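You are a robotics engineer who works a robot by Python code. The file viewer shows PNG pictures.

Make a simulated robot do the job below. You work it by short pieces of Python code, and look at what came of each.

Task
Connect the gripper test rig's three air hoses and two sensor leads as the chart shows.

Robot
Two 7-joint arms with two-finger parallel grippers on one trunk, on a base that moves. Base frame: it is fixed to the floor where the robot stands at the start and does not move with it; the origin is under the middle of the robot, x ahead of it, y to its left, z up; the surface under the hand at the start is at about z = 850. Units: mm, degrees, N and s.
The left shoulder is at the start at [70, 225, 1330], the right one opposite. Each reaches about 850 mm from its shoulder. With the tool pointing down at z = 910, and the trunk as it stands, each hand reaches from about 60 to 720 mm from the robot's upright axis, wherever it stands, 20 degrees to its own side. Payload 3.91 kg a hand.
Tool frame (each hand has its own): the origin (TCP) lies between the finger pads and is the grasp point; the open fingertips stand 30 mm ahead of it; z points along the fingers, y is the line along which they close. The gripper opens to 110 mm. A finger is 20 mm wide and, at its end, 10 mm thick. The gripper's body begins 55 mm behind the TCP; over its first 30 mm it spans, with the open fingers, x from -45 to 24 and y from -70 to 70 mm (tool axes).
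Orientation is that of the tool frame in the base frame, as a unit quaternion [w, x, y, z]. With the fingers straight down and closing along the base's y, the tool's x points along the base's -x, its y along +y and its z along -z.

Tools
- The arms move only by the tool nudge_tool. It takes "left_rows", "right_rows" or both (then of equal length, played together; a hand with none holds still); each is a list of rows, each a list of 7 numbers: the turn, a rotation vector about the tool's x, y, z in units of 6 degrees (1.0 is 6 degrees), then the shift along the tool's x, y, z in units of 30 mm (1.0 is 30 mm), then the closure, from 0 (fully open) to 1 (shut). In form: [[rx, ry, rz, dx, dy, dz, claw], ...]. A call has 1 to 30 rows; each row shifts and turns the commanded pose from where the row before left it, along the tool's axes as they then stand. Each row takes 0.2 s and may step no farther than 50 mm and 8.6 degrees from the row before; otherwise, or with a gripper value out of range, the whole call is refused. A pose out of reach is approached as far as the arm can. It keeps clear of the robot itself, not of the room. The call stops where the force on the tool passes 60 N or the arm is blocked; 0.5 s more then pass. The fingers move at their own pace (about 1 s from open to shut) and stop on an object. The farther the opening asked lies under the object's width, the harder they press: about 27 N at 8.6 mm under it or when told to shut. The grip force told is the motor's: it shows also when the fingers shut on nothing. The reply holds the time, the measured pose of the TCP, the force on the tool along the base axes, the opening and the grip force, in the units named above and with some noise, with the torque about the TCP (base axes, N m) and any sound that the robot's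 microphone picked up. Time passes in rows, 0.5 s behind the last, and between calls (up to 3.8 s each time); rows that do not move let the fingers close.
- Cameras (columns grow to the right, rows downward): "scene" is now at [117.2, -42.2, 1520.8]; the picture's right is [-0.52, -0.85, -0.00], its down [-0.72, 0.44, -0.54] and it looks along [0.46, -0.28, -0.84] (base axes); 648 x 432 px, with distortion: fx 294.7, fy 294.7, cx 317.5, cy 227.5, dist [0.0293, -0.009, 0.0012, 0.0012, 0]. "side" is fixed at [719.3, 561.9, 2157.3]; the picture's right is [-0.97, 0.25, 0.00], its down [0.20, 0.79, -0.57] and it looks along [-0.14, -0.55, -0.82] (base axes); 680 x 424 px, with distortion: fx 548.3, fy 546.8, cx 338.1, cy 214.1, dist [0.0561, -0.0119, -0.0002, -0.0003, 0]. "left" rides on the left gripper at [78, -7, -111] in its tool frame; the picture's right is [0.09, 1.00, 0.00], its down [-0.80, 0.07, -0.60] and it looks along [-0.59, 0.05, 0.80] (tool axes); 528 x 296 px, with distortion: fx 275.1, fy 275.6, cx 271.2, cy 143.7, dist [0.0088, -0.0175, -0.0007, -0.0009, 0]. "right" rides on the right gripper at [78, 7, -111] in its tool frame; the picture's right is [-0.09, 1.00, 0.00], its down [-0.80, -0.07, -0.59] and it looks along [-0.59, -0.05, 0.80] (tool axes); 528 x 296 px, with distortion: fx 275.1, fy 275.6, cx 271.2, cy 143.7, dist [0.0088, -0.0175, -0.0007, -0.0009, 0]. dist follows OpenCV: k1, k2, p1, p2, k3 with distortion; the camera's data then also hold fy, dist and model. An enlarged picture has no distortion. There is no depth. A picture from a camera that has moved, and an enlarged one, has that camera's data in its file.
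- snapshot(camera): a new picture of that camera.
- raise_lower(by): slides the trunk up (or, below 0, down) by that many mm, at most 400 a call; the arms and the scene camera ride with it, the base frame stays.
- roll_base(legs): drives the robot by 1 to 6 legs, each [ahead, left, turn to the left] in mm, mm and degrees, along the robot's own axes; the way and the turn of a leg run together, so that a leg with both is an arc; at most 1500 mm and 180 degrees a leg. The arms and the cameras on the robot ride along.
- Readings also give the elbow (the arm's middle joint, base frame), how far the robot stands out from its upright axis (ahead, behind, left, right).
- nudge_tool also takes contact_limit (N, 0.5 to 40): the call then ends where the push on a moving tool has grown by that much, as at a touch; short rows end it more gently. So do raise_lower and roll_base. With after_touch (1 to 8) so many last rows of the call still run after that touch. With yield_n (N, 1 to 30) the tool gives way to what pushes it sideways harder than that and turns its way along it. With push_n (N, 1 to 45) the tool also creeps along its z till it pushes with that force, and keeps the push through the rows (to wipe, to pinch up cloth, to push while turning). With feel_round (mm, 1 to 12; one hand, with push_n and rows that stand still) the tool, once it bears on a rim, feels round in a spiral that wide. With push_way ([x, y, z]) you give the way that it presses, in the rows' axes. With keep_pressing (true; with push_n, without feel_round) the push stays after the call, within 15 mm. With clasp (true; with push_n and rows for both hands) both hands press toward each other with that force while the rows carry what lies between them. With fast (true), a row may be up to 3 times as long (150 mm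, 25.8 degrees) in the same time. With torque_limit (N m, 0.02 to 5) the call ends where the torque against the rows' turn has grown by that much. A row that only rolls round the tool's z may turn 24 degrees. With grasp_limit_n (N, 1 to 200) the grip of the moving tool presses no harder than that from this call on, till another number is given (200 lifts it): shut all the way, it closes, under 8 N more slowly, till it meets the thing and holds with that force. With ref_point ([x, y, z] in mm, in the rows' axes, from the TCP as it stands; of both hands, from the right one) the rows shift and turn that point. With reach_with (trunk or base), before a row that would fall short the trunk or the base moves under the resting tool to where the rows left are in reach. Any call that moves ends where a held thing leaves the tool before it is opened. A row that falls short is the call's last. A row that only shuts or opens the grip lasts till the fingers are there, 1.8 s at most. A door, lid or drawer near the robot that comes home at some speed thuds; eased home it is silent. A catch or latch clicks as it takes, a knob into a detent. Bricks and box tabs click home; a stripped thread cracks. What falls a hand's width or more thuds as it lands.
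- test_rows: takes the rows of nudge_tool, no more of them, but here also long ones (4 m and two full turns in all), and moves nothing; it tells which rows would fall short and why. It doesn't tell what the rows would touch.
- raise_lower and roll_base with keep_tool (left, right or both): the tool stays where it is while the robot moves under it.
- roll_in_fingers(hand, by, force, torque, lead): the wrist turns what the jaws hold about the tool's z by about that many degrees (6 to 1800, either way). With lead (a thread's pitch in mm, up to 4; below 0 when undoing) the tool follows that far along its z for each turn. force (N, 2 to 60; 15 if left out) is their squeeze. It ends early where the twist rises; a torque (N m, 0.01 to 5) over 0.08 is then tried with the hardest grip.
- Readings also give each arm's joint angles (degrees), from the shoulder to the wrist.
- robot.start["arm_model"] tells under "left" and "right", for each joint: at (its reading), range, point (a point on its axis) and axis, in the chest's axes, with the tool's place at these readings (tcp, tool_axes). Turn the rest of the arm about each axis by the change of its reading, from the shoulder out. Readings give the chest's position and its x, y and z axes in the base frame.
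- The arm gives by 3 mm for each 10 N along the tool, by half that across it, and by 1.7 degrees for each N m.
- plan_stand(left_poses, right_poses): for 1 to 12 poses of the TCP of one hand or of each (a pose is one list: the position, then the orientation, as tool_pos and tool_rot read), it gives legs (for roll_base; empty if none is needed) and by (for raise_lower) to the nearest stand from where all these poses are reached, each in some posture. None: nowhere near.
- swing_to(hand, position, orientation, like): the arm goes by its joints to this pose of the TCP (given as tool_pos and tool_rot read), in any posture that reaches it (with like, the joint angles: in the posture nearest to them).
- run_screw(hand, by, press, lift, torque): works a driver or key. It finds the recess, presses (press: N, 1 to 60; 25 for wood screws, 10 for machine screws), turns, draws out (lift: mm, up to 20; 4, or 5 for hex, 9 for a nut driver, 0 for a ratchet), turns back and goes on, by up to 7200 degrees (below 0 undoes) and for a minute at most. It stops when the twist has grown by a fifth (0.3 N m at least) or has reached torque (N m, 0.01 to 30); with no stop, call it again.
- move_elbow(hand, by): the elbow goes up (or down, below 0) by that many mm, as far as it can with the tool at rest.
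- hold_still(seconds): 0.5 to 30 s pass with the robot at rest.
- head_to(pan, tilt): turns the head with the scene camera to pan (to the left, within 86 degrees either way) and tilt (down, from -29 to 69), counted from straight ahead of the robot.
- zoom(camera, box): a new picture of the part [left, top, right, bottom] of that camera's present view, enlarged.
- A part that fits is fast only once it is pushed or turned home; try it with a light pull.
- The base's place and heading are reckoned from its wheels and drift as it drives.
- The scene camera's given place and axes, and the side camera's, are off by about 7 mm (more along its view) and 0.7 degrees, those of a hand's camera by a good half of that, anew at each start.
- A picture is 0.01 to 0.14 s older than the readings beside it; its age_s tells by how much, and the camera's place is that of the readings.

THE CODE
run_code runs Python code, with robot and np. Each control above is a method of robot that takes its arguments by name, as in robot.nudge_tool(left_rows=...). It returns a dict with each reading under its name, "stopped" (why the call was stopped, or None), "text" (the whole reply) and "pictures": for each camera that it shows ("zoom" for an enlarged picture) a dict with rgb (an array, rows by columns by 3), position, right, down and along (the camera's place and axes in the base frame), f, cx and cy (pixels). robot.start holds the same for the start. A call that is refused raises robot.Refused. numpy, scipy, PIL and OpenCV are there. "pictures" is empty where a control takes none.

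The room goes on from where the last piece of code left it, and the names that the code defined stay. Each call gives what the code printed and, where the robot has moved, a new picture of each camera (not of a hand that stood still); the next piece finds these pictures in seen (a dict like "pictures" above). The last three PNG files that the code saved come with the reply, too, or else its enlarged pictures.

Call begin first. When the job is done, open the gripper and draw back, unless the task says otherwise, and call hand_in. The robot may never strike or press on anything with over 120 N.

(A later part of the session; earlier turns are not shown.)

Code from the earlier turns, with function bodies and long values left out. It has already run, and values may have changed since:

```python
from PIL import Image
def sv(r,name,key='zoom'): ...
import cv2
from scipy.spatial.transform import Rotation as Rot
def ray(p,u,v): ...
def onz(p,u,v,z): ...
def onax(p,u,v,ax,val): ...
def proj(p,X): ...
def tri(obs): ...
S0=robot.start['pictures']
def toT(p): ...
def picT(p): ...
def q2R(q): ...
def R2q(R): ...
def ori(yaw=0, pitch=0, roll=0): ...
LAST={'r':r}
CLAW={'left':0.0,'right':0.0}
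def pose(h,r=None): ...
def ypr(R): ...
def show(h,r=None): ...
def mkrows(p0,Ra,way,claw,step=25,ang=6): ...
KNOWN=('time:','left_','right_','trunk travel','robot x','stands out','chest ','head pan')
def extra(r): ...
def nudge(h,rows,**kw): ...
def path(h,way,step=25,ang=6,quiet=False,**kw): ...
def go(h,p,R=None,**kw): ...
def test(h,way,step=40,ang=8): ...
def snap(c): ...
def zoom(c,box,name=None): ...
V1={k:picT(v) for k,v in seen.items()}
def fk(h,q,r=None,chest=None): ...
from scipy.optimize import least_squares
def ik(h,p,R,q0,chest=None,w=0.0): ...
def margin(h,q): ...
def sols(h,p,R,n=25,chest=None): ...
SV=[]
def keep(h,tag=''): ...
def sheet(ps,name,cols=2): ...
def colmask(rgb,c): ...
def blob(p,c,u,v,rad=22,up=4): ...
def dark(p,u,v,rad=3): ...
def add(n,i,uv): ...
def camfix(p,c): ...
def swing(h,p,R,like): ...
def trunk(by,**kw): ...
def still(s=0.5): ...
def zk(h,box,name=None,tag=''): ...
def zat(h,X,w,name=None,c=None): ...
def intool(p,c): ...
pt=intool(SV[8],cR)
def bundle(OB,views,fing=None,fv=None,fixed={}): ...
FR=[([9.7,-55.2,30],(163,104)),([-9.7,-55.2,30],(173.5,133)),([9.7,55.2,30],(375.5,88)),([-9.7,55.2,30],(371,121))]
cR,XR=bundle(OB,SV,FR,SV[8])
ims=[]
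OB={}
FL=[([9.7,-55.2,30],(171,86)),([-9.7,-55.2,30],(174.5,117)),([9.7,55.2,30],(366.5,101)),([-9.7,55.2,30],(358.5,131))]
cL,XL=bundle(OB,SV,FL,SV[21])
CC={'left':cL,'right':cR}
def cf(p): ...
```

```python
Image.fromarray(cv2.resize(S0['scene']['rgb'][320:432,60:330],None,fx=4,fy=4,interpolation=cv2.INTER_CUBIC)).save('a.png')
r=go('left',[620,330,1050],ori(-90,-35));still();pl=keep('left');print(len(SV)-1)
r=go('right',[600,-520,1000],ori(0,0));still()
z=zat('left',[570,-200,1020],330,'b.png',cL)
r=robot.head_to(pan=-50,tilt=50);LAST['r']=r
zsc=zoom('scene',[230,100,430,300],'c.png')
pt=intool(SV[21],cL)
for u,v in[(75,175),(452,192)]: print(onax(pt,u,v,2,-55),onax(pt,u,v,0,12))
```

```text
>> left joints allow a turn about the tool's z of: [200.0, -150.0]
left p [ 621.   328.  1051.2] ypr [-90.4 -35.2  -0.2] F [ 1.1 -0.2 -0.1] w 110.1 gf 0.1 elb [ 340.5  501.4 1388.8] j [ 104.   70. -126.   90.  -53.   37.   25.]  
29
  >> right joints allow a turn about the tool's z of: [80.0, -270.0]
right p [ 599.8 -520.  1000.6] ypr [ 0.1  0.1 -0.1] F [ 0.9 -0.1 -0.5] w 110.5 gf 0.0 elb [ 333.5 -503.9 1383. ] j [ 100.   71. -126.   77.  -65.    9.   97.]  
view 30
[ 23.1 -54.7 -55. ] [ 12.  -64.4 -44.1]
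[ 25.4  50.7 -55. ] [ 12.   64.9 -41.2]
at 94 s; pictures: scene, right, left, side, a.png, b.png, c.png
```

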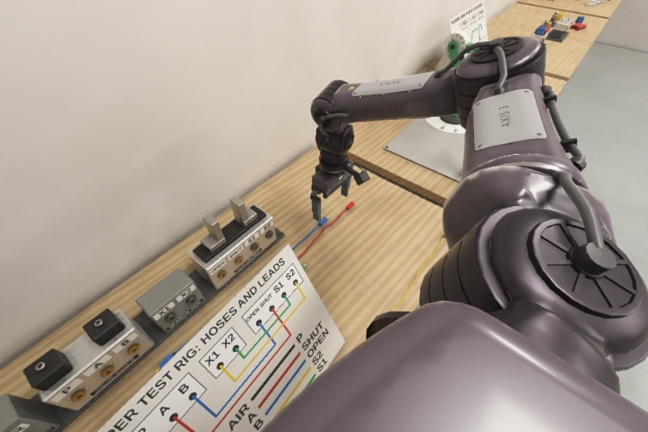

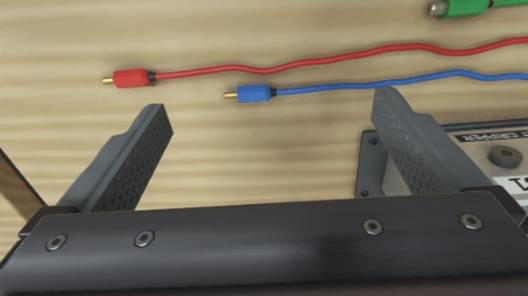

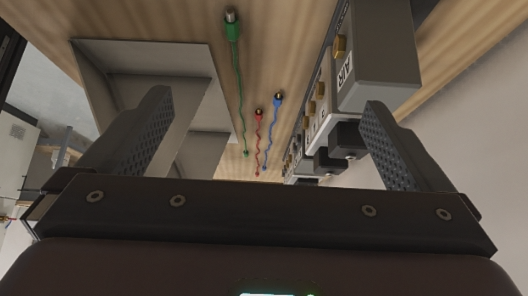

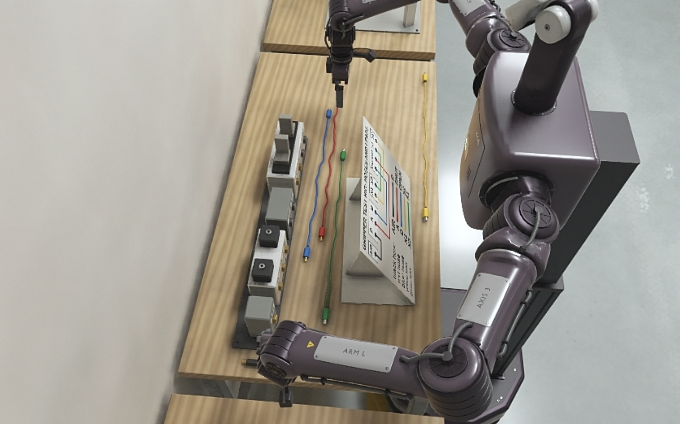

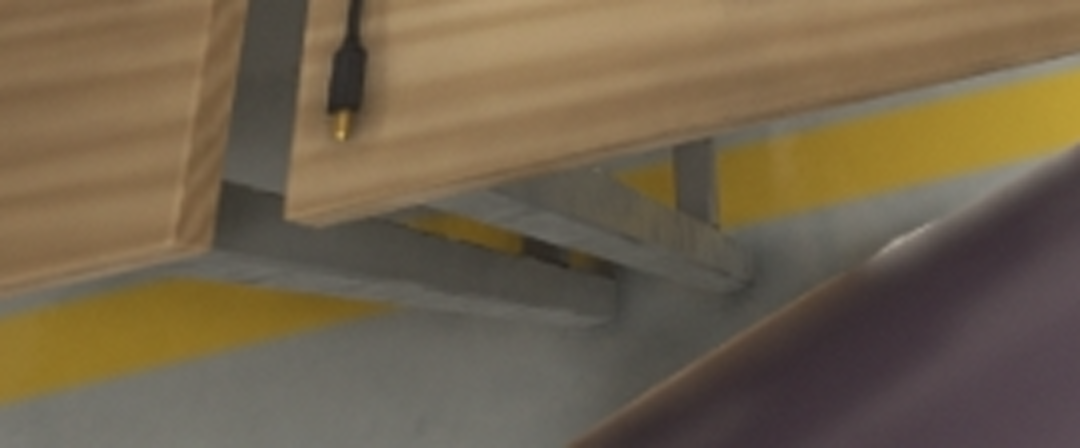

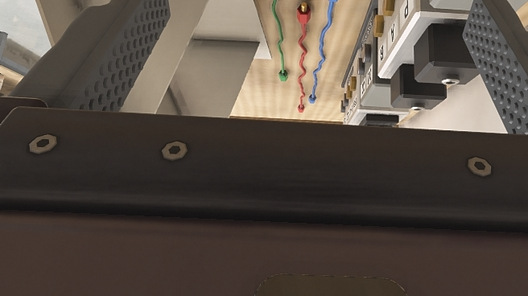

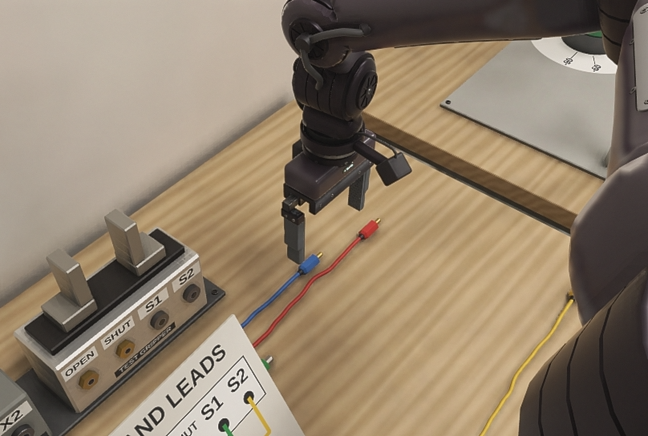

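```python
zs=zoom('side',[290,0,420,115],'a.png')
Image.fromarray(cv2.resize(SV[29]['rgb'][0:200,40:440],None,fx=3,fy=3,interpolation=cv2.INTER_CUBIC)).save('b.png')
Sc0=picT(S0['scene'])
print('leg',onz(Sc0,60+750/4,320+270/4,0),onz(Sc0,60+735/4,320+290/4,0),'leg2',onz(Sc0,60+610/4,320+300/4,0))
print('table corner',onz(Sc0,60+286/4,320+216/4,850))
show('right')
```

```text
leg [308.3 286.5   0. ] [292.1 304.3   0. ] leg2 [311.3 441.    0. ]
table corner [279.  354.7 850. ]
right p [ 599.6 -520.7 1000.9] ypr [ 0.1  0.  -0.1] F [ 0.5 -0.   0.7] w 110.5 gf 0.1 elb [ 331.  -503.2 1383.5] j [ 100.   71. -126.   77.  -65.    9.   97.]
at 94 s; pictures: a.png, b.png
```

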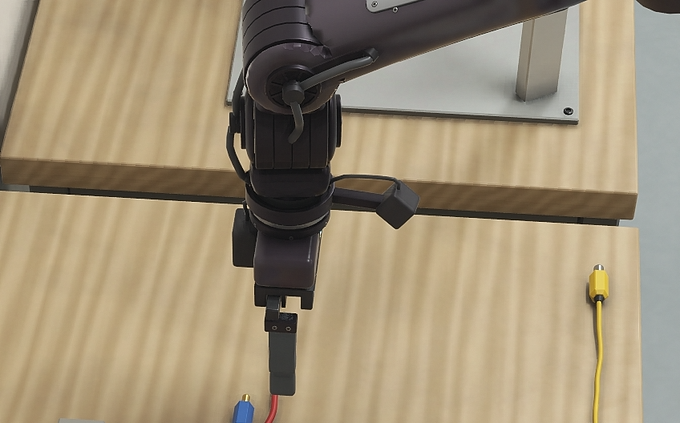

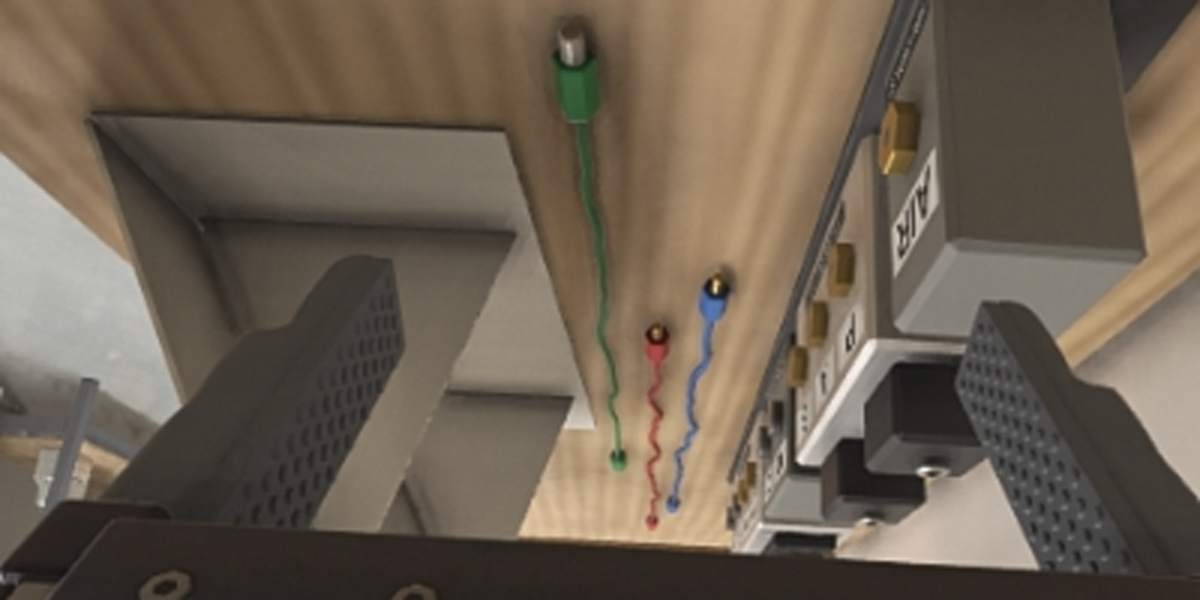

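```python
tip=onax(zs,283,394,1,-520.7+60);print('tip',tip)
for n,uv,l in[('camfar',(420,202),-527),('camlow',(397,229),-510),('camtop',(402,180),-540),('bump',(232,250),-520),('bumplow',(235,266),-500),('wristR',(342,120),-520),('wristL',(240,120),-520),('j5L',(240,50),-500)]:
    print(n,onax(zs,*uv,1,l)-tip+[0,60,-30])
p=cf(SV[29]);f3=lambda u,v:(40+(u+.5)/3-.5,(v+.5)/3-.5)
for n,uv in[('standFL',(90,116)),('standBL',(504,131)),('standBR',(594,428)),('brace1',(515,234)),('brace2',(572,398))]: print(n,onz(p,*f3(*uv),853))
b1=onz(p,*f3(515,234),853);b2=onz(p,*f3(572,398),853)
print(onax(p,*f3(380,530),1,b1[1]),onax(p,*f3(520,535),1,b2[1]))
print('air blk',onax(p,*f3(950,240),0,698),onax(p,*f3(895,330),0,698),'valve',onax(p,*f3(872,338),0,699))
print('coil',onax(p,*f3(868,470),1,155),onax(p,*f3(897,365),1,155))
p=cf(SV[11])
print([onz(p,*uv,z) for uv,z in[((236,18),859),((260,80),859),((300,234),867),((228,120),867),((291,112),867)]])
g=zat('right',[617,-653,858],100,'a.png',cR)
g2=zat('right',[642,-540,858],100,'b.png',cR)
```

```text
tip [ 597.5 -460.7  956.3]
camfar [-101.5   -6.3  121.4]
camlow [-85.1  10.7 107.6]
camtop [-86.1 -19.3 131.1]
bump [47.2  0.7 67.7]
bumplow [42.6 20.7 68.6]
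wristR [-38.6   0.7 198.7]
wristL [ 38.8   0.7 193.2]
j5L [ 35.6  20.7 268.4]
standFL [346.4 123.4 853. ]
standBL [537.8 137.2 853. ]
standBR [ 558.6 -281.8  853. ]
brace1 [530.8  49.7 853. ]
brace2 [ 543.7 -205.2  853. ]
[ 485.    49.7 1022.6] [ 513.5 -205.2  972.6]
air blk [698.  249.6 964. ] [698.  194.9 967.1] valve [699.  162.1 954.9]
coil [ 698.3  155.  1007.5] [711.  155.  962.7]
[array([ 577.7, -392.7,  859. ]), array([ 577.5, -379.7,  859. ]), array([ 577.9, -353.5,  867. ]), array([ 581.8, -381.8,  867. ]), array([ 573.2, -381.1,  867. ])]
view 31
view 32
at 94 s; pictures: a.png, b.png
```

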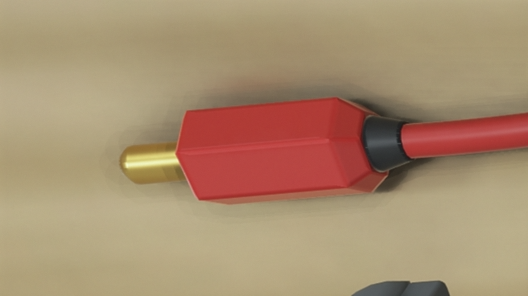

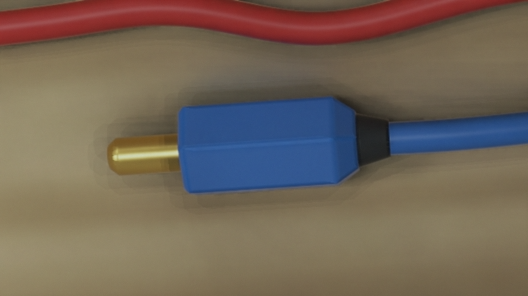

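```python
def grip(h,c,n=1,**kw):
    CLAW[h]=c; r=nudge(h,[[0,0,0,0,0,0,c]]*n,**kw); show(h); return r
def cw(w): return 1-w/110
grip('right',cw(30),2)
r=go('left',[600,330,1150],ori(-80,-30),quiet=True)
r=go('left',[560,260,1200],ori(-90,-25));still();pl=keep('left');i1=len(SV)-1
r=go('right',[560,-470,1200],ori(90,-15));still();pr=keep('right');i2=len(SV)-1
sheet([pl,pr],'a.png')
r=robot.head_to(pan=-40,tilt=40);LAST['r']=r
zsc=zoom('scene',[200,100,450,330],'b.png')
zs=zoom('side',[300,0,430,110],'c.png')
```

```text
>> right joints allow a turn about the tool's z of: [80.0, -270.0]
right p [ 599.8 -520.7 1001.2] ypr [ 0.1 -0.1  0.1] F [-0.6 -0.2 -0.1] w 30.0 gf 0.0 elb [ 331.  -503.2 1383.5] j [ 100.   71. -126.   78.  -65.    8.   97.]  
  >> left joints allow a turn about the tool's z of: [210.0, -130.0]
  >> left joints allow a turn about the tool's z of: [220.0, -120.0]
left p [ 560.9  258.9 1198.8] ypr [-89.8 -25.1   0. ] F [-0.3 -0.2  0.1] w 110.1 gf 0.0 elb [ 299.2  514.8 1412.1] j [ 120.   76. -110.  117.  -78.   29.   45.]  
  >> right hand out of reach, approached as far as the arm can: row 13 (row 13: joint 3, 5 at its end (1 is at the shoulder); short by 14.0 mm and 6.0 degrees)
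  >> right joints allow a turn about the tool's z of: [140.0, -200.0]
right p [ 572.2 -482.7 1148. ] ypr [ 66.9 -11.5  -2.6] F [ 0.6  0.2 -1. ] w 30.0 gf 0.0 elb [ 268.5 -518.9 1415.5] j [ 140.   81. -141.   90.  -85.   18.   29.]
at 103 s; pictures: scene, right, left, side, a.png, b.png, c.png
```

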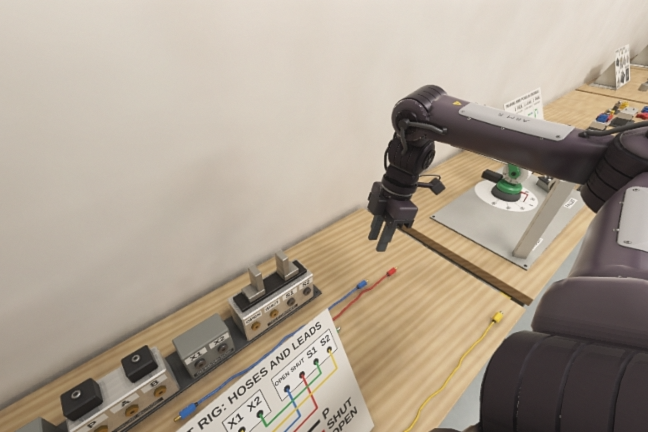

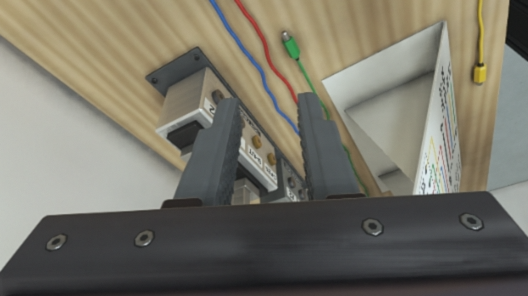

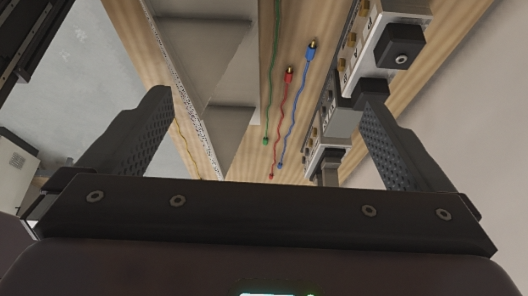

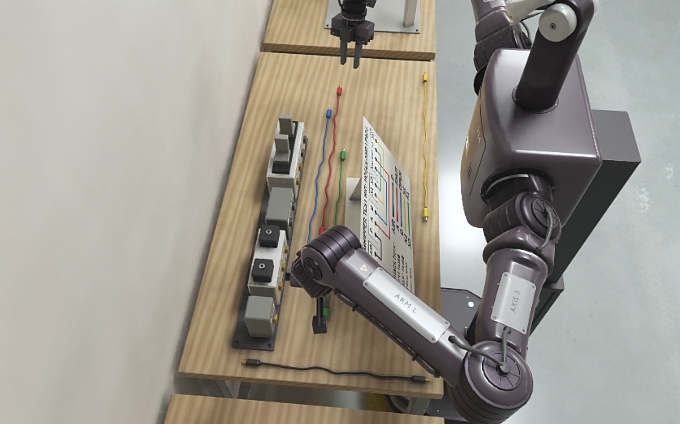

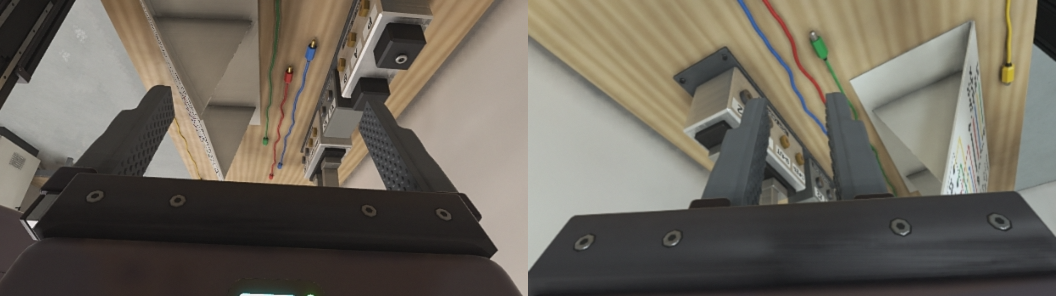

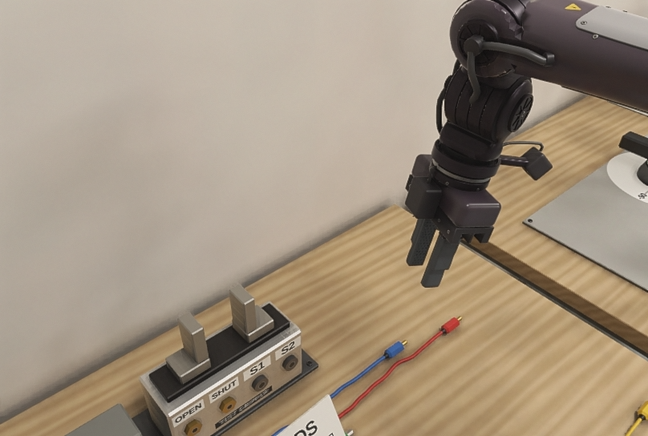

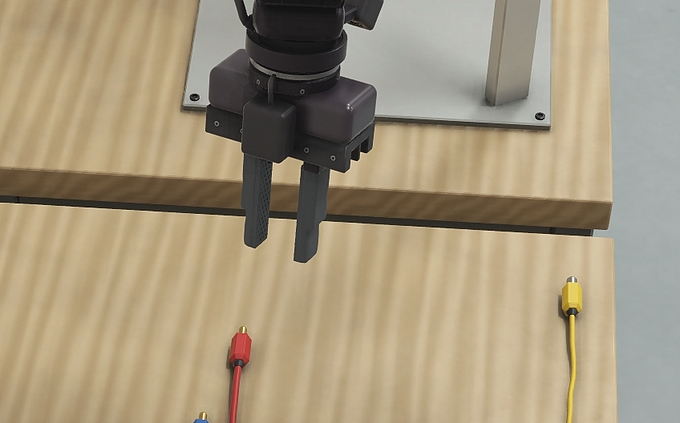

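```python
from scipy.spatial import cKDTree
def quad(A,B,C,D,s=4):
    A,B,C,D=map(lambda x:np.array(x,float),(A,B,C,D))
    n=int(max(np.linalg.norm(B-A),np.linalg.norm(C-D))/s)+2;m=int(max(np.linalg.norm(D-A),np.linalg.norm(C-B))/s)+2
    u,v=np.meshgrid(np.linspace(0,1,n),np.linspace(0,1,m));u=u.reshape(-1,1);v=v.reshape(-1,1)
    return (1-v)*((1-u)*A+u*B)+v*((1-u)*D+u*C)
def boxpts(lo,hi,s=4):
    g=[np.linspace(a,b,int((b-a)/s)+2) for a,b in zip(lo,hi)];P=np.stack(np.meshgrid(*g),-1).reshape(-1,3)
    return P[((P==np.array(lo))|(P==np.array(hi))).any(1)]
CH=np.vstack([quad((346,123,851),(367,-298,851),(523,-290,1107),(502,137,1107)),quad((351,43,853),(531,50,853),(478,48,1065),(478,48,1065)),quad((364,-212,853),(544,-205,853),(492,-206,1065),(492,-206,1065))])
PORT={'AIR':226.5,'P':137.2,'A':82.6,'B':27.6,'X1':-62,'X2':-117,'OPEN':-206.5,'SHUT':-261.5,'S1':-316.5,'S2':-371.4}
def port(n): l=PORT[n];return np.array([690.3-0.008*l,l,909.3])
RG=np.vstack([boxpts(*b) for b in [((698,197,851),(760,256,965)),((699,0,851),(770,165,957)),((708,115,957),(755,158,1000)),((708,5,957),(755,50,1000)),((700,-148,851),(760,-32,965)),((702,-398,851),(770,-180,957)),((712,-385,957),(760,-190,968)),((718,-370,968),(755,-210,1055)),((695,-425,851),(800,284,858))]]+[boxpts(port(n)-[0,12,12],port(n)+[10,12,12]) for n in PORT])
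TCH,TRG=cKDTree(CH),cKDTree(RG)
cyl=np.array([[40*np.cos(t),40*np.sin(t),z] for t in np.linspace(0,6.28,30) for z in np.linspace(-230,-105,16)])
HP={'body':np.vstack([boxpts((-24,-57,-110),(24,57,-55),6),boxpts((-47,-18,-105),(-24,18,-58),6)]),'wrist':cyl,'cam':boxpts((62,-28,-145),(103,28,-100),6)}
def clear(h,p,R,q=None,w=30,chest=None):
    out={}
    parts=dict(HP);parts['fing']=np.vstack([boxpts((-10,w/2,-55),(10,w/2+12,30),5),boxpts((-10,-w/2-12,-55),(10,-w/2,30),5)])
    for k,P in parts.items():
        W=P@R.T+p; out[k+'/chart']=TCH.query(W)[0].min(); out[k+'/rig']=TRG.query(W)[0].min()
    if q is not None:
        pts=fk(h,q,chest=chest)[2]
        for k,a,b,rad in[('link5',pts[5],pts[4],42),('fore',pts[4],pts[3],40),('upper',pts[3],pts[1],55)]:
            W=a+np.linspace(0,1,15)[:,None]*(b-a); out[k+'/chart']=TCH.query(W)[0].min()-rad
    return out
def fmt(c,lim=45): return ', '.join(f'{k} {v:.0f}' for k,v in sorted(c.items(),key=lambda t:t[1]) if v<lim)
def check(h,way,w=None,verbose=True):
    p,R=pose(h);q=np.array(LAST['r'][h+'_joint angles']);w=w or LAST['r'][h+'_grip_width'];allw={}
    off=p-fk(h,q)[0]
    for p1,R1 in way:
        p1=np.array(p1,float);R1=R if R1 is None else R1
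        rv=Rot.from_matrix(R.T@R1).as_rotvec();n=max(1,int(max(np.linalg.norm(p1-p)/20,np.degrees(np.linalg.norm(rv))/8))+1);worst={}
        for i in range(1,n+1):
            pp=p+(p1-p)*i/n;RR=R@Rot.from_rotvec(rv*i/n).as_matrix()
            q,e=ik(h,pp-off,RR,q,w=0.05)
            for k,v in clear(h,pp,RR,q,w).items(): worst[k]=min(worst.get(k,1e9),v);allw[k]=min(allw.get(k,1e9),v)
        if verbose: print(' ->',p1,ypr(R1),'e %.1f'%e,np.round(q),'|',fmt(worst))
        p,R=p1,R1
    return allw
def tcp_for(X,R,d=23.0,x=0.0): return np.array(X,float)-R@np.array([x,0,d])
Rg=ori(90,-10);Ri=ori(0,-10)
check('right',[([590,-420,950],Rg),(tcp_for([579,-360,859],Rg),Rg),([590,-360,960],Rg),([600,-112,960],Rg),(tcp_for([580,-112,859],Rg),Rg),([610,-112,935],Rg),([645,-117,932],Ri),([672,-117,932],Ri),([645,-117,960],Ri),([612,-66,960],Rg),(tcp_for([612,-66,859],Rg),Rg),([612,-66,935],Rg),([615,60,935],Rg),([645,82,932],Ri),([672,82,932],Ri),([645,82,960],Ri),([630,2,960],Rg),(tcp_for([645,2,859],ori(90,-10,6)),ori(90,-10,6))]);
print(ori(90,-10,6)[:,2])
```

```text
-> [ 590. -420.  950.] [ 90. -10.  -0.] e 0.0 [ 104.   63. -145.   87.  -43.   17.   25.] | 
 -> [ 579.  -364.   881.7] [ 90. -10.  -0.] e 0.0 [  91.   56. -142.   87.  -33.   11.   33.] | 
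 -> [ 590. -360.  960.] [ 90. -10.  -0.] e 0.0 [ 105.   61. -142.   95.  -45.   12.   33.] | 
 -> [ 600. -112.  960.] [ 90. -10.  -0.] e 0.0 [  94.   31. -127.   99.  -46.    2.   66.] | body/chart 29, wrist/chart 31, link5/chart 38, fing/chart 43
 -> [ 580.  -116.   881.7] [ 90. -10.  -0.] e 0.0 [  84.   28. -130.   93.  -38.   -2.   63.] | link5/chart 20, wrist/chart 24, fore/chart 33, cam/chart 35
 -> [ 610. -112.  935.] [ 90. -10.  -0.] e 0.0 [  91.   29. -127.   94.  -44.    3.   64.] | link5/chart 27, wrist/chart 31, body/rig 39
 -> [ 645. -117.  932.] [  0. -10.  -0.] e 0.0 [  79.   28. -111.   89.  -59.  -18.  149.] | cam/chart 20, fing/rig 31, body/rig 35
 -> [ 672. -117.  932.] [  0. -10.  -0.] e 0.0 [  79.   26. -110.   82.  -58.  -15.  146.] | fing/rig 5, body/rig 29, cam/chart 40
 -> [ 645. -117.  960.] [  0. -10.  -0.] e 0.0 [  82.   30. -109.   92.  -62.  -17.  151.] | cam/chart 14, fing/rig 18
 -> [612. -66. 960.] [ 90. -10.  -0.] e 0.0 [  91.   24. -123.   93.  -49.    3.   69.] | cam/chart 7, fing/rig 32
 -> [612.  -70.  881.7] [ 90. -10.  -0.] e 0.0 [  82.   19. -126.   83.  -41.    1.   65.] | body/rig 25
 -> [612. -66. 935.] [ 90. -10.  -0.] e 0.0 [  88.   22. -124.   90.  -46.    2.   68.] | body/rig 31
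 -> [615.  60. 935.] [ 90. -10.  -0.] e 0.0 [  84.    2. -119.   75.  -51.    4.   75.] | body/rig 36
 -> [645.  82. 932.] [  0. -10.  -0.] e 0.0 [  72.   -6. -102.   59.  -68.  -20.  154.] | body/rig 27, cam/chart 27, fing/rig 30
 -> [672.  82. 932.] [  0. -10.  -0.] e 0.0 [  72.   -9. -102.   51.  -67.  -16.  149.] | fing/rig 4, body/rig 14
 -> [645.  82. 960.] [  0. -10.  -0.] e 0.0 [  74.   -5. -100.   63.  -71.  -19.  156.] | fing/rig 16, cam/chart 22, body/rig 22
 -> [630.   2. 960.] [ 90. -10.  -0.] e 0.0 [  87.   13. -116.   82.  -53.    4.   71.] | cam/chart 17, body/rig 24, fing/rig 25
 -> [642.6  -2.  881.5] [ 90. -10.   6.] e 0.0 [  78.    9. -122.   73.  -43.   -4.   67.] | body/rig 6, fing/rig 22, wrist/rig 37, cam/rig 40
[ 0.1  0.2 -1. ]
at 103 s; pictures: none, as the robot has not moved
```

```python
def sgo(h,way,lim=10,**kw):
    c=check(h,way,verbose=False);bad={k:v for k,v in c.items() if v<lim and k!='fing/rig'}
    p,R=pose(h);rows=mkrows(p,R,way,CLAW[h],45,8)
    if len(rows)>30: rows=mkrows(p,R,way,CLAW[h],150,25)
    t=robot.test_rows(**{h+'_rows':rows})
    ok=t['text'].startswith('every row')
    print('clear:',fmt(c,30))
    if bad or not ok: raise Exception(f'not moved: {bad} {t["text"][:400]}')
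    return path(h,way,**kw)
def fine(h,p,R,tol=0.5,n=3,**kw):
    for i in range(n):
        p0,Ra=pose(h)
        if np.linalg.norm(p0-np.array(p))<tol and Rot.from_matrix(Ra.T@R).magnitude()<np.radians(0.3): break
        r=go(h,p,R,quiet=True,**kw)
        if r['stopped']: break
    show(h)
KNOWN=KNOWN+('left joints allow','right joints allow')
r=go('left',[560,330,1150],ori(-60,-15))
r=sgo('right',[([585,-460,1020],ori(70,-5)),([578,-365,925],ori(90))])
fine('right',[578,-365,925],ori(90))
g=zat('right',[578,-365,865],200,'a.png',cR)
```

```text
left p [ 561.7  332.4 1150.3] ypr [-60.  -14.7   0.2] F [-0.5 -0.2 -0.4] w 110.1 gf 0.0 elb [ 269.2  520.8 1395.2] j [ 115.   84. -110.  118.  -79.   11.   65.]  
clear: 
right p [ 576.3 -363.7  924.3] ypr [90.4 -0.3 -0.2] F [-0.2  0.5 -0.2] w 30.0 gf 0.1 elb [ 375.1 -483.  1358.9] j [  88.   62. -124.   95.  -54.   -4.   31.]  
right p [ 576.8 -363.1  924.7] ypr [89.9  0.1  0.2] F [-0.3 -0.   0.4] w 30.0 gf 0.1 elb [ 374.8 -483.9 1357.5] j [  88.   62. -124.   95.  -54.   -4.   32.]  
view 35
at 111 s; pictures: scene, right, left, side, a.png
```

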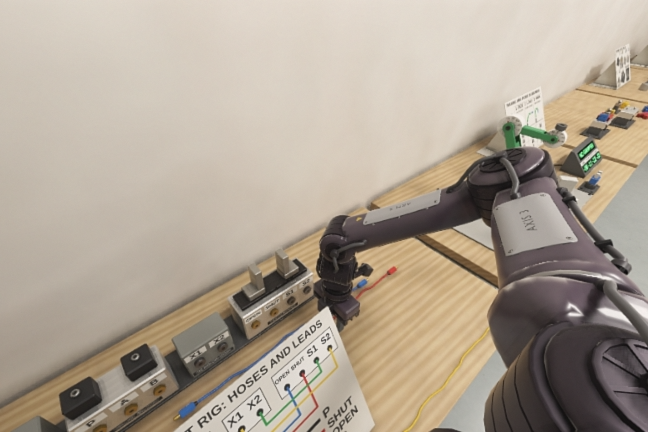

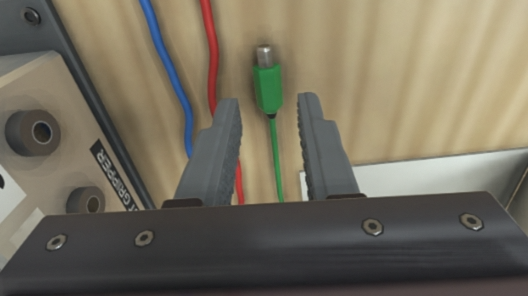

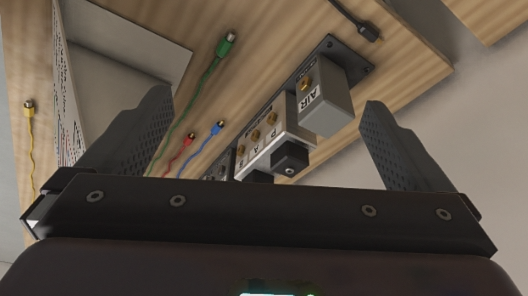

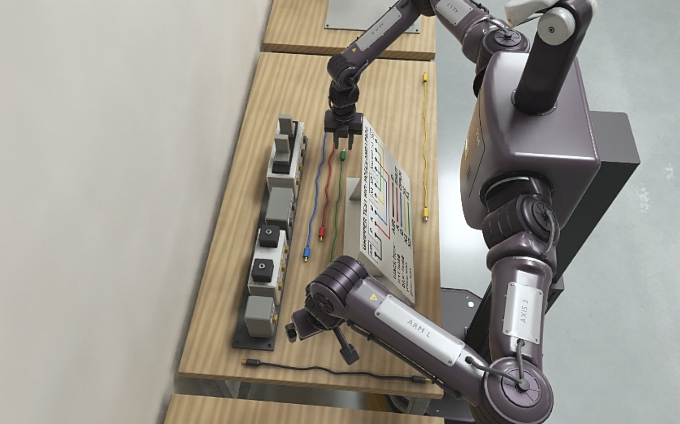

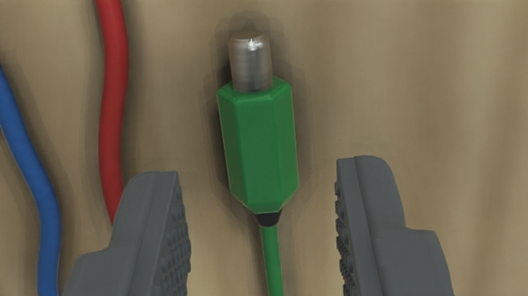

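```python
def step(h,d,n=1,hold=0,quiet=False,**kw):
    p,R=pose(h);rows=[[0,0,0,*(float(x) for x in R.T@np.array(d,float)/n/30),CLAW[h]]]*n+[[0,0,0,0,0,0,CLAW[h]]]*hold
    r=nudge(h,rows,**kw)
    if not quiet:
        p1,_=pose(h);print('d',np.array(d),'moved',p1-p,'at',p1,'F',toT(r[h+'_force']),'T',np.round(toT(r[h+'_ft_torque']),2).tolist(),'w',r[h+'_grip_width'],r['stopped'] or '')
    return r
for i in range(3): still(); print(pose('right')[0])
for d in [(0,-2,0),(0,-2,0),(0,-1,0),(0,0,0),(0,2,0),(0,2,0),(2,0,0),(-2,0,0),(0,0,2),(0,0,-2),(0,0,-1),(0,0,1)]:
    step('right',d,1,1)
```

```text
[ 578.9 -364.9  924.9]
[ 578.8 -364.8  924.8]
[ 578.9 -364.7  924.9]
d [ 0 -2  0] moved [ 0.1 -2.  -0.4] at [ 579.  -366.7  924.5] F [0.3 0.1 0. ] T [-0.01, 0.01, -0.02] w 30.0 
d [ 0 -2  0] moved [ 0.4 -1.8 -0.2] at [ 579.4 -368.5  924.3] F [0.3 0.7 0. ] T [0.02, -0.02, 0.01] w 30.0 
d [ 0 -1  0] moved [-1.6  1.1  0. ] at [ 577.8 -367.3  924.3] F [ 0.6 -0.4 -0.5] T [-0.0, 0.01, 0.03] w 30.0 
d [0 0 0] moved [-0.1 -0.1 -0.1] at [ 577.8 -367.5  924.2] F [-0.7  0.3  0.1] T [0.02, -0.02, 0.0] w 30.0 
d [0 2 0] moved [0.6 0.5 0.2] at [ 578.3 -367.   924.4] F [-0.1 -0.3  0.1] T [-0.03, -0.01, 0.0] w 30.0 
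d [0 2 0] moved [-0.8  2.  -0.4] at [ 577.5 -364.9  924. ] F [ 0.3 -0.8  0.5] T [0.02, 0.02, 0.0] w 30.0 
d [2 0 0] moved [ 3.2 -0.7  0.7] at [ 580.7 -365.7  924.7] F [ 0.1 -0.1  0.2] T [-0.0, -0.02, 0.0] w 30.0 
d [-2  0  0] moved [-2.1  0.8 -0.4] at [ 578.6 -364.8  924.3] F [-0.2  0.  -0.1] T [-0.02, -0.02, -0.02] w 30.0 
d [0 0 2] moved [-0.  -0.2  3.3] at [ 578.6 -365.1  927.6] F [ 0.7 -0.2  0.4] T [-0.04, 0.01, -0.02] w 30.0 
d [ 0  0 -2] moved [ 0.6 -0.5 -3.8] at [ 579.2 -365.6  923.8] F [0.1 0.  0.6] T [-0.02, -0.01, -0.02] w 30.0 
d [ 0  0 -1] moved [-0.7 -0.8 -0.4] at [ 578.5 -366.4  923.4] F [-0.   0.1  0.4] T [-0.0, 0.04, -0.01] w 30.0 
d [0 0 1] moved [0.3 1.8 1.8] at [ 578.8 -364.5  925.2] F [-0.5  0.1  0.5] T [-0.0, -0.02, -0.01] w 30.0
at 118 s; pictures: scene, side
```

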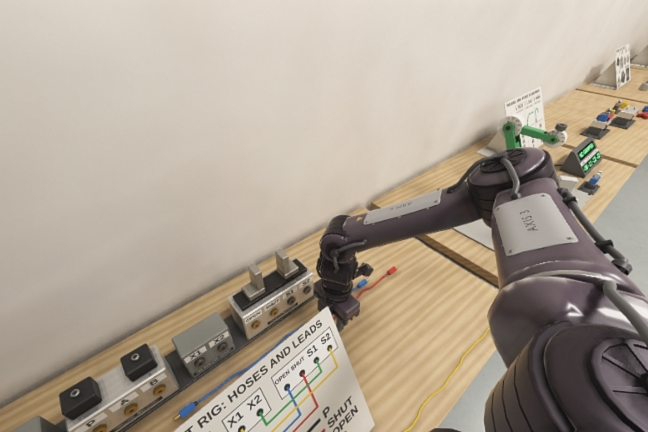

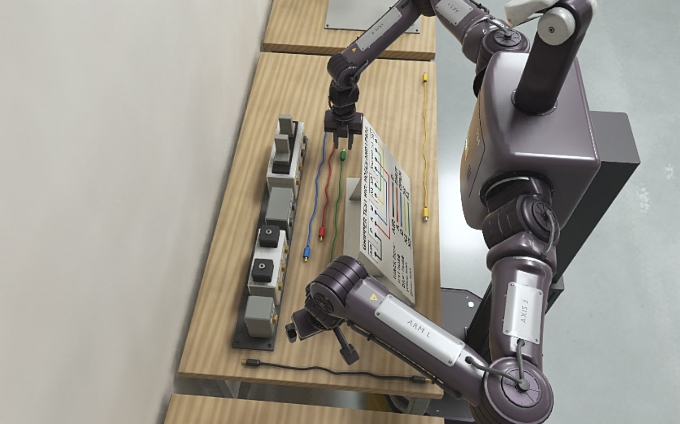

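```python
def fine(h,p,R,tol=0.6,n=3,**kw):
    still(1.5)
    for i in range(n):
        p0,Ra=pose(h)
        if np.linalg.norm(p0-np.array(p))<tol and Rot.from_matrix(Ra.T@R).magnitude()<np.radians(0.3): break
        r=go(h,p,R,quiet=True,step=2,ang=0.5,**kw);still(1.5)
        if r['stopped']: print(r['stopped']);break
    show(h)
g=cf(SV[35]);print(onz(g,251,45,859),onz(g,254,88,859),onz(g,266,212,859))
CLAW['right']=cw(26)
go('right',[577.5,-366,893],ori(90),step=8);fine('right',[577.5,-366,893],ori(90))
r=step('right',(0,0,-18),18,contact_limit=3);still(1);show('right')
```

```text
[ 579.5 -387.7  859. ] [ 579.8 -377.7  859. ] [ 579.8 -344.3  859. ]
right p [ 576.9 -366.7  891.9] ypr [89.9 -0.1  0.1] F [ 0.7 -0.3  0.9] w 25.9 gf 0.0 elb [ 382.1 -477.  1344.1] j [  83.   59. -124.   90.  -50.   -4.   30.]  
right p [ 579.5 -366.2  894.3] ypr [90.1  0.5 -0.3] F [-0.4  0.1  0. ] w 25.9 gf 0.0 elb [ 386.2 -476.3 1345.6] j [  83.   59. -124.   90.  -51.   -4.   31.]  
  >> stopped in row 16 (right hand): the force on the tool changed by as much as was asked; the commanded pose now lies on the row's line, as far along as the tool got
d [  0   0 -18] moved [ -0.5  -0.6 -14.7] at [ 578.9 -366.8  879.6] F [-0.5 -0.1 -0.4] T [0.01, 0.03, 0.01] w 25.9 stopped in row 16 (right hand): the force on the tool changed by as much as was asked; the commanded pose now lies on the row's line, as far along as the tool got
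right p [ 578.  -365.5  880.4] ypr [90.1  0.5 -0.3] F [-1.1 -0.4  1.6] w 25.9 gf 0.0 elb [ 392.1 -469.2 1335.8] j [  81.   58. -124.   88.  -49.   -4.   30.]
at 132 s; pictures: scene, right, side
```

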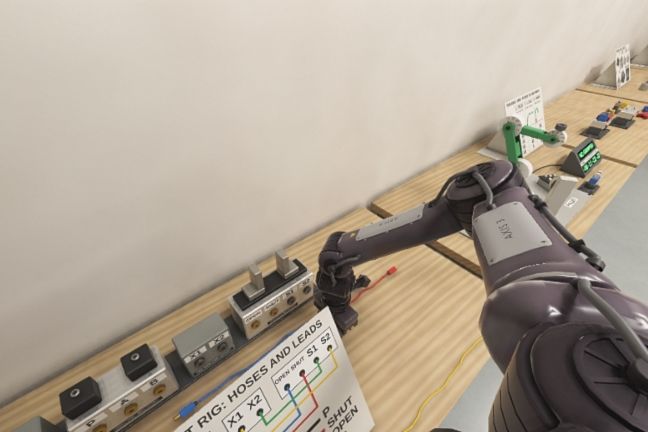

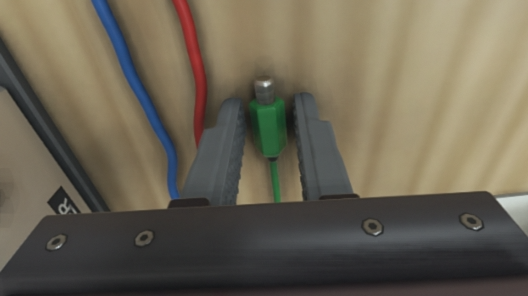

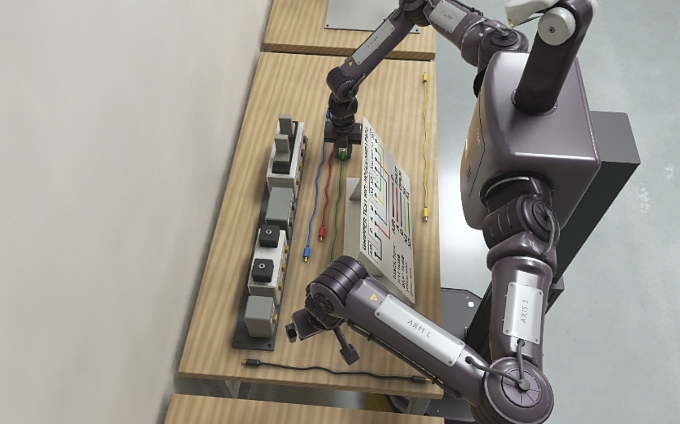

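```python
step('right',(0,0,0.8),1,1)
grip('right',1.0,6)
step('right',(0,0,25),5,3);still(1);show('right')
g=zk('right',[220,60,320,160],'a.png')
```

```text
d [0.  0.  0.8] moved [-0.1  0.1  0.3] at [ 577.9 -365.4  880.7] F [-0.4 -0.1 -0.6] T [-0.01, -0.04, 0.0] w 26.3 
right p [ 578.2 -365.5  880.3] ypr [90.5  0.3 -0.4] F [-0.5 -0.1  0.7] w 16.5 gf 26.6 elb [ 390.7 -471.8 1335.8] j [  81.   58. -124.   88.  -49.   -4.   30.]  
d [ 0  0 25] moved [ 1.5 -0.7 24.3] at [ 579.8 -366.2  904.6] F [-0.4 -0.1 -0.5] T [-0.0, 0.03, 0.02] w 16.5 
right p [ 579.7 -366.3  904.5] ypr [90.5  0.3 -0.4] F [ 0.2  0.2 -0.7] w 16.5 gf 26.5 elb [ 380.  -474.2 1346.6] j [  84.   60. -123.   91.  -53.   -4.   30.]
at 137 s; pictures: scene, right, side, a.png
```

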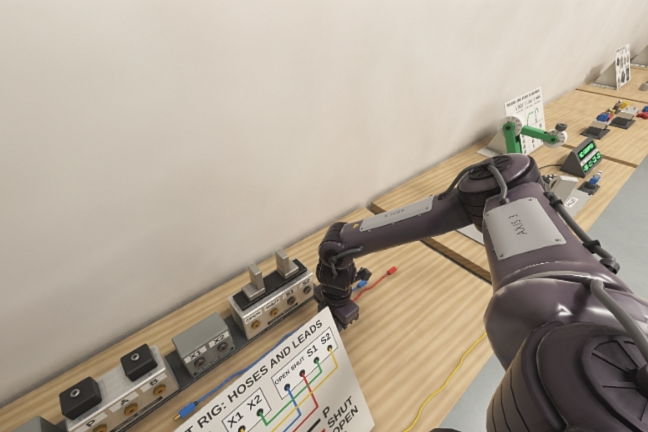

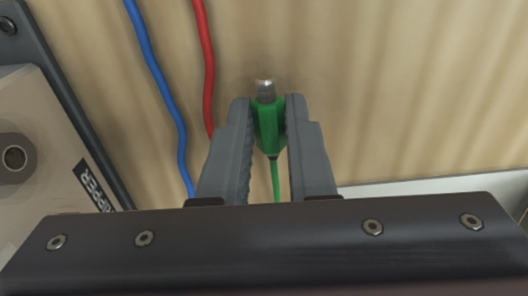

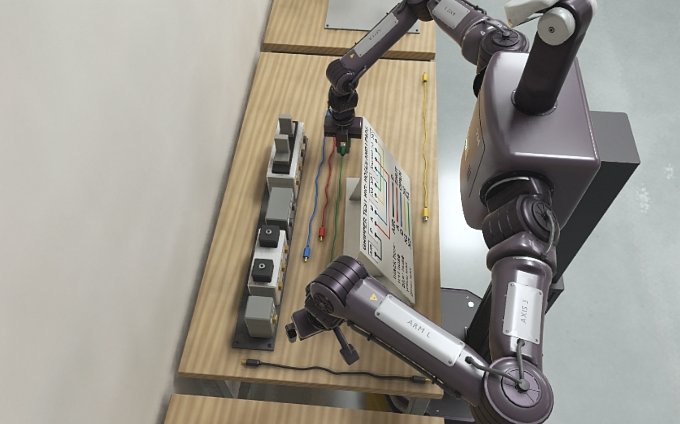

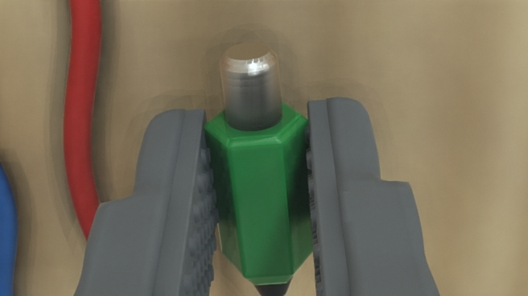

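```python
r=sgo('right',[([580,-560,900],ori(90)),([545,-655,900],ori(85))],step=12)
fine('right',[545,-655,882],ori(85),tol=1.5,n=1)
grip('right',cw(36),4)
step('right',(0,0,70),5)
r=go('left',[600,260,1150],ori(-80,-20));still(1);pl=keep('left')
zs=zoom('side',[270,60,400,280],'a.png')
```

```text
clear: 
right p [ 543.8 -654.2  900.8] ypr [84.7 -0.1 -0.4] F [ 0.4 -0.8  0.4] w 16.5 gf 27.2 elb [ 351.6 -488.9 1324.6] j [  73.   65. -122.   45.  -48.   26.   -3.]  
right p [ 543.9 -655.6  883. ] ypr [84.8 -0.1  0.3] F [-0.1  0.2 -0.1] w 16.5 gf 26.9 elb [ 357.7 -482.7 1309.3] j [  68.   62. -121.   40.  -45.   28.   -2.]  
right p [ 543.6 -655.2  882.7] ypr [84.8 -0.1  0.2] F [ 0.   0.5 -0.9] w 35.8 gf 0.1 elb [ 357.7 -482.7 1309.3] j [  68.   62. -121.   40.  -45.   28.   -2.]  
d [ 0  0 70] moved [ 0.8 -0.7 70.8] at [ 544.4 -655.9  953.5] F [ 0.1 -0.7  0.4] T [-0.04, 0.01, -0.01] w 35.8 
left p [ 600.8  260.1 1148.6] ypr [-80.  -20.   -0.2] F [-0.9 -0.2  0.3] w 110.1 gf 0.2 elb [ 332.3  499.9 1417.7] j [ 115.   70. -115.  112.  -69.   19.   54.]
at 154 s; pictures: scene, right, left, side, a.png
```

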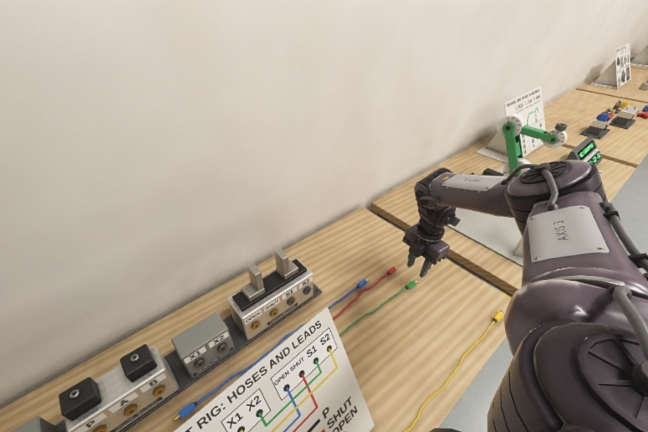

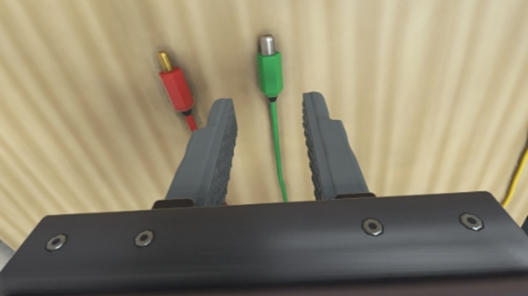

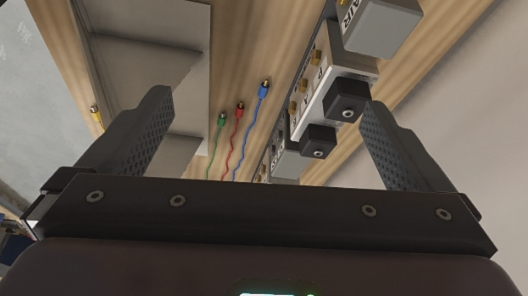

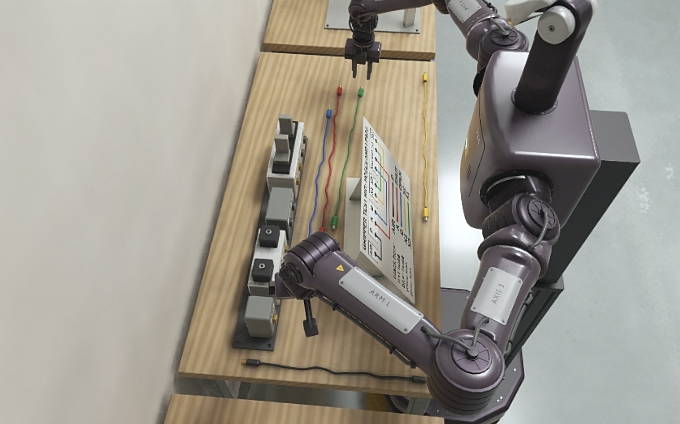

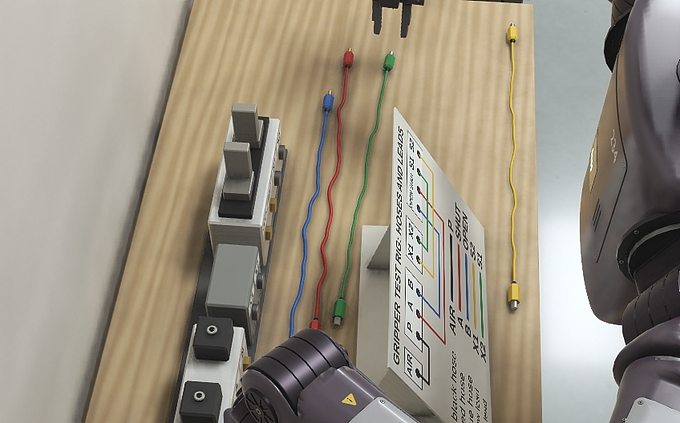

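```python
r=sgo('left',[([640,330,1060],ori(-90,-35)),([640,300,945],ori(-90,-55))])
CLAW['right']=cw(26)
Rg=ori(90,-10)
r=sgo('right',[([600,-420,950],Rg),([600,-250,935],Rg),([590,-112,930],Rg)])
still(1.5)
g=zat('right',[580,-100,862],200,'a.png',cR)
g2=zat('left',[620,-110,900],160,'b.png',cL)
```

```text
clear: fing/rig 14
left p [638.9 298.6 944.6] ypr [-89.9 -55.    0.2] F [ 0.  -0.4 -0.3] w 110.1 gf 0.2 elb [ 389.2  468.5 1309.3] j [  72.   57. -116.   66.  -26.   59.   28.]  
clear: body/chart 24
right p [ 590.3 -109.9  931.7] ypr [90.3 -9.9 -0.1] F [-0.9  0.   0.5] w 25.7 gf 0.1 elb [ 461.4 -388.6 1312.4] j [  76.   36. -107.   96.  -57.   -8.   56.]  
view 38
view 39
at 164 s; pictures: scene, right, left, side, a.png, b.png
```

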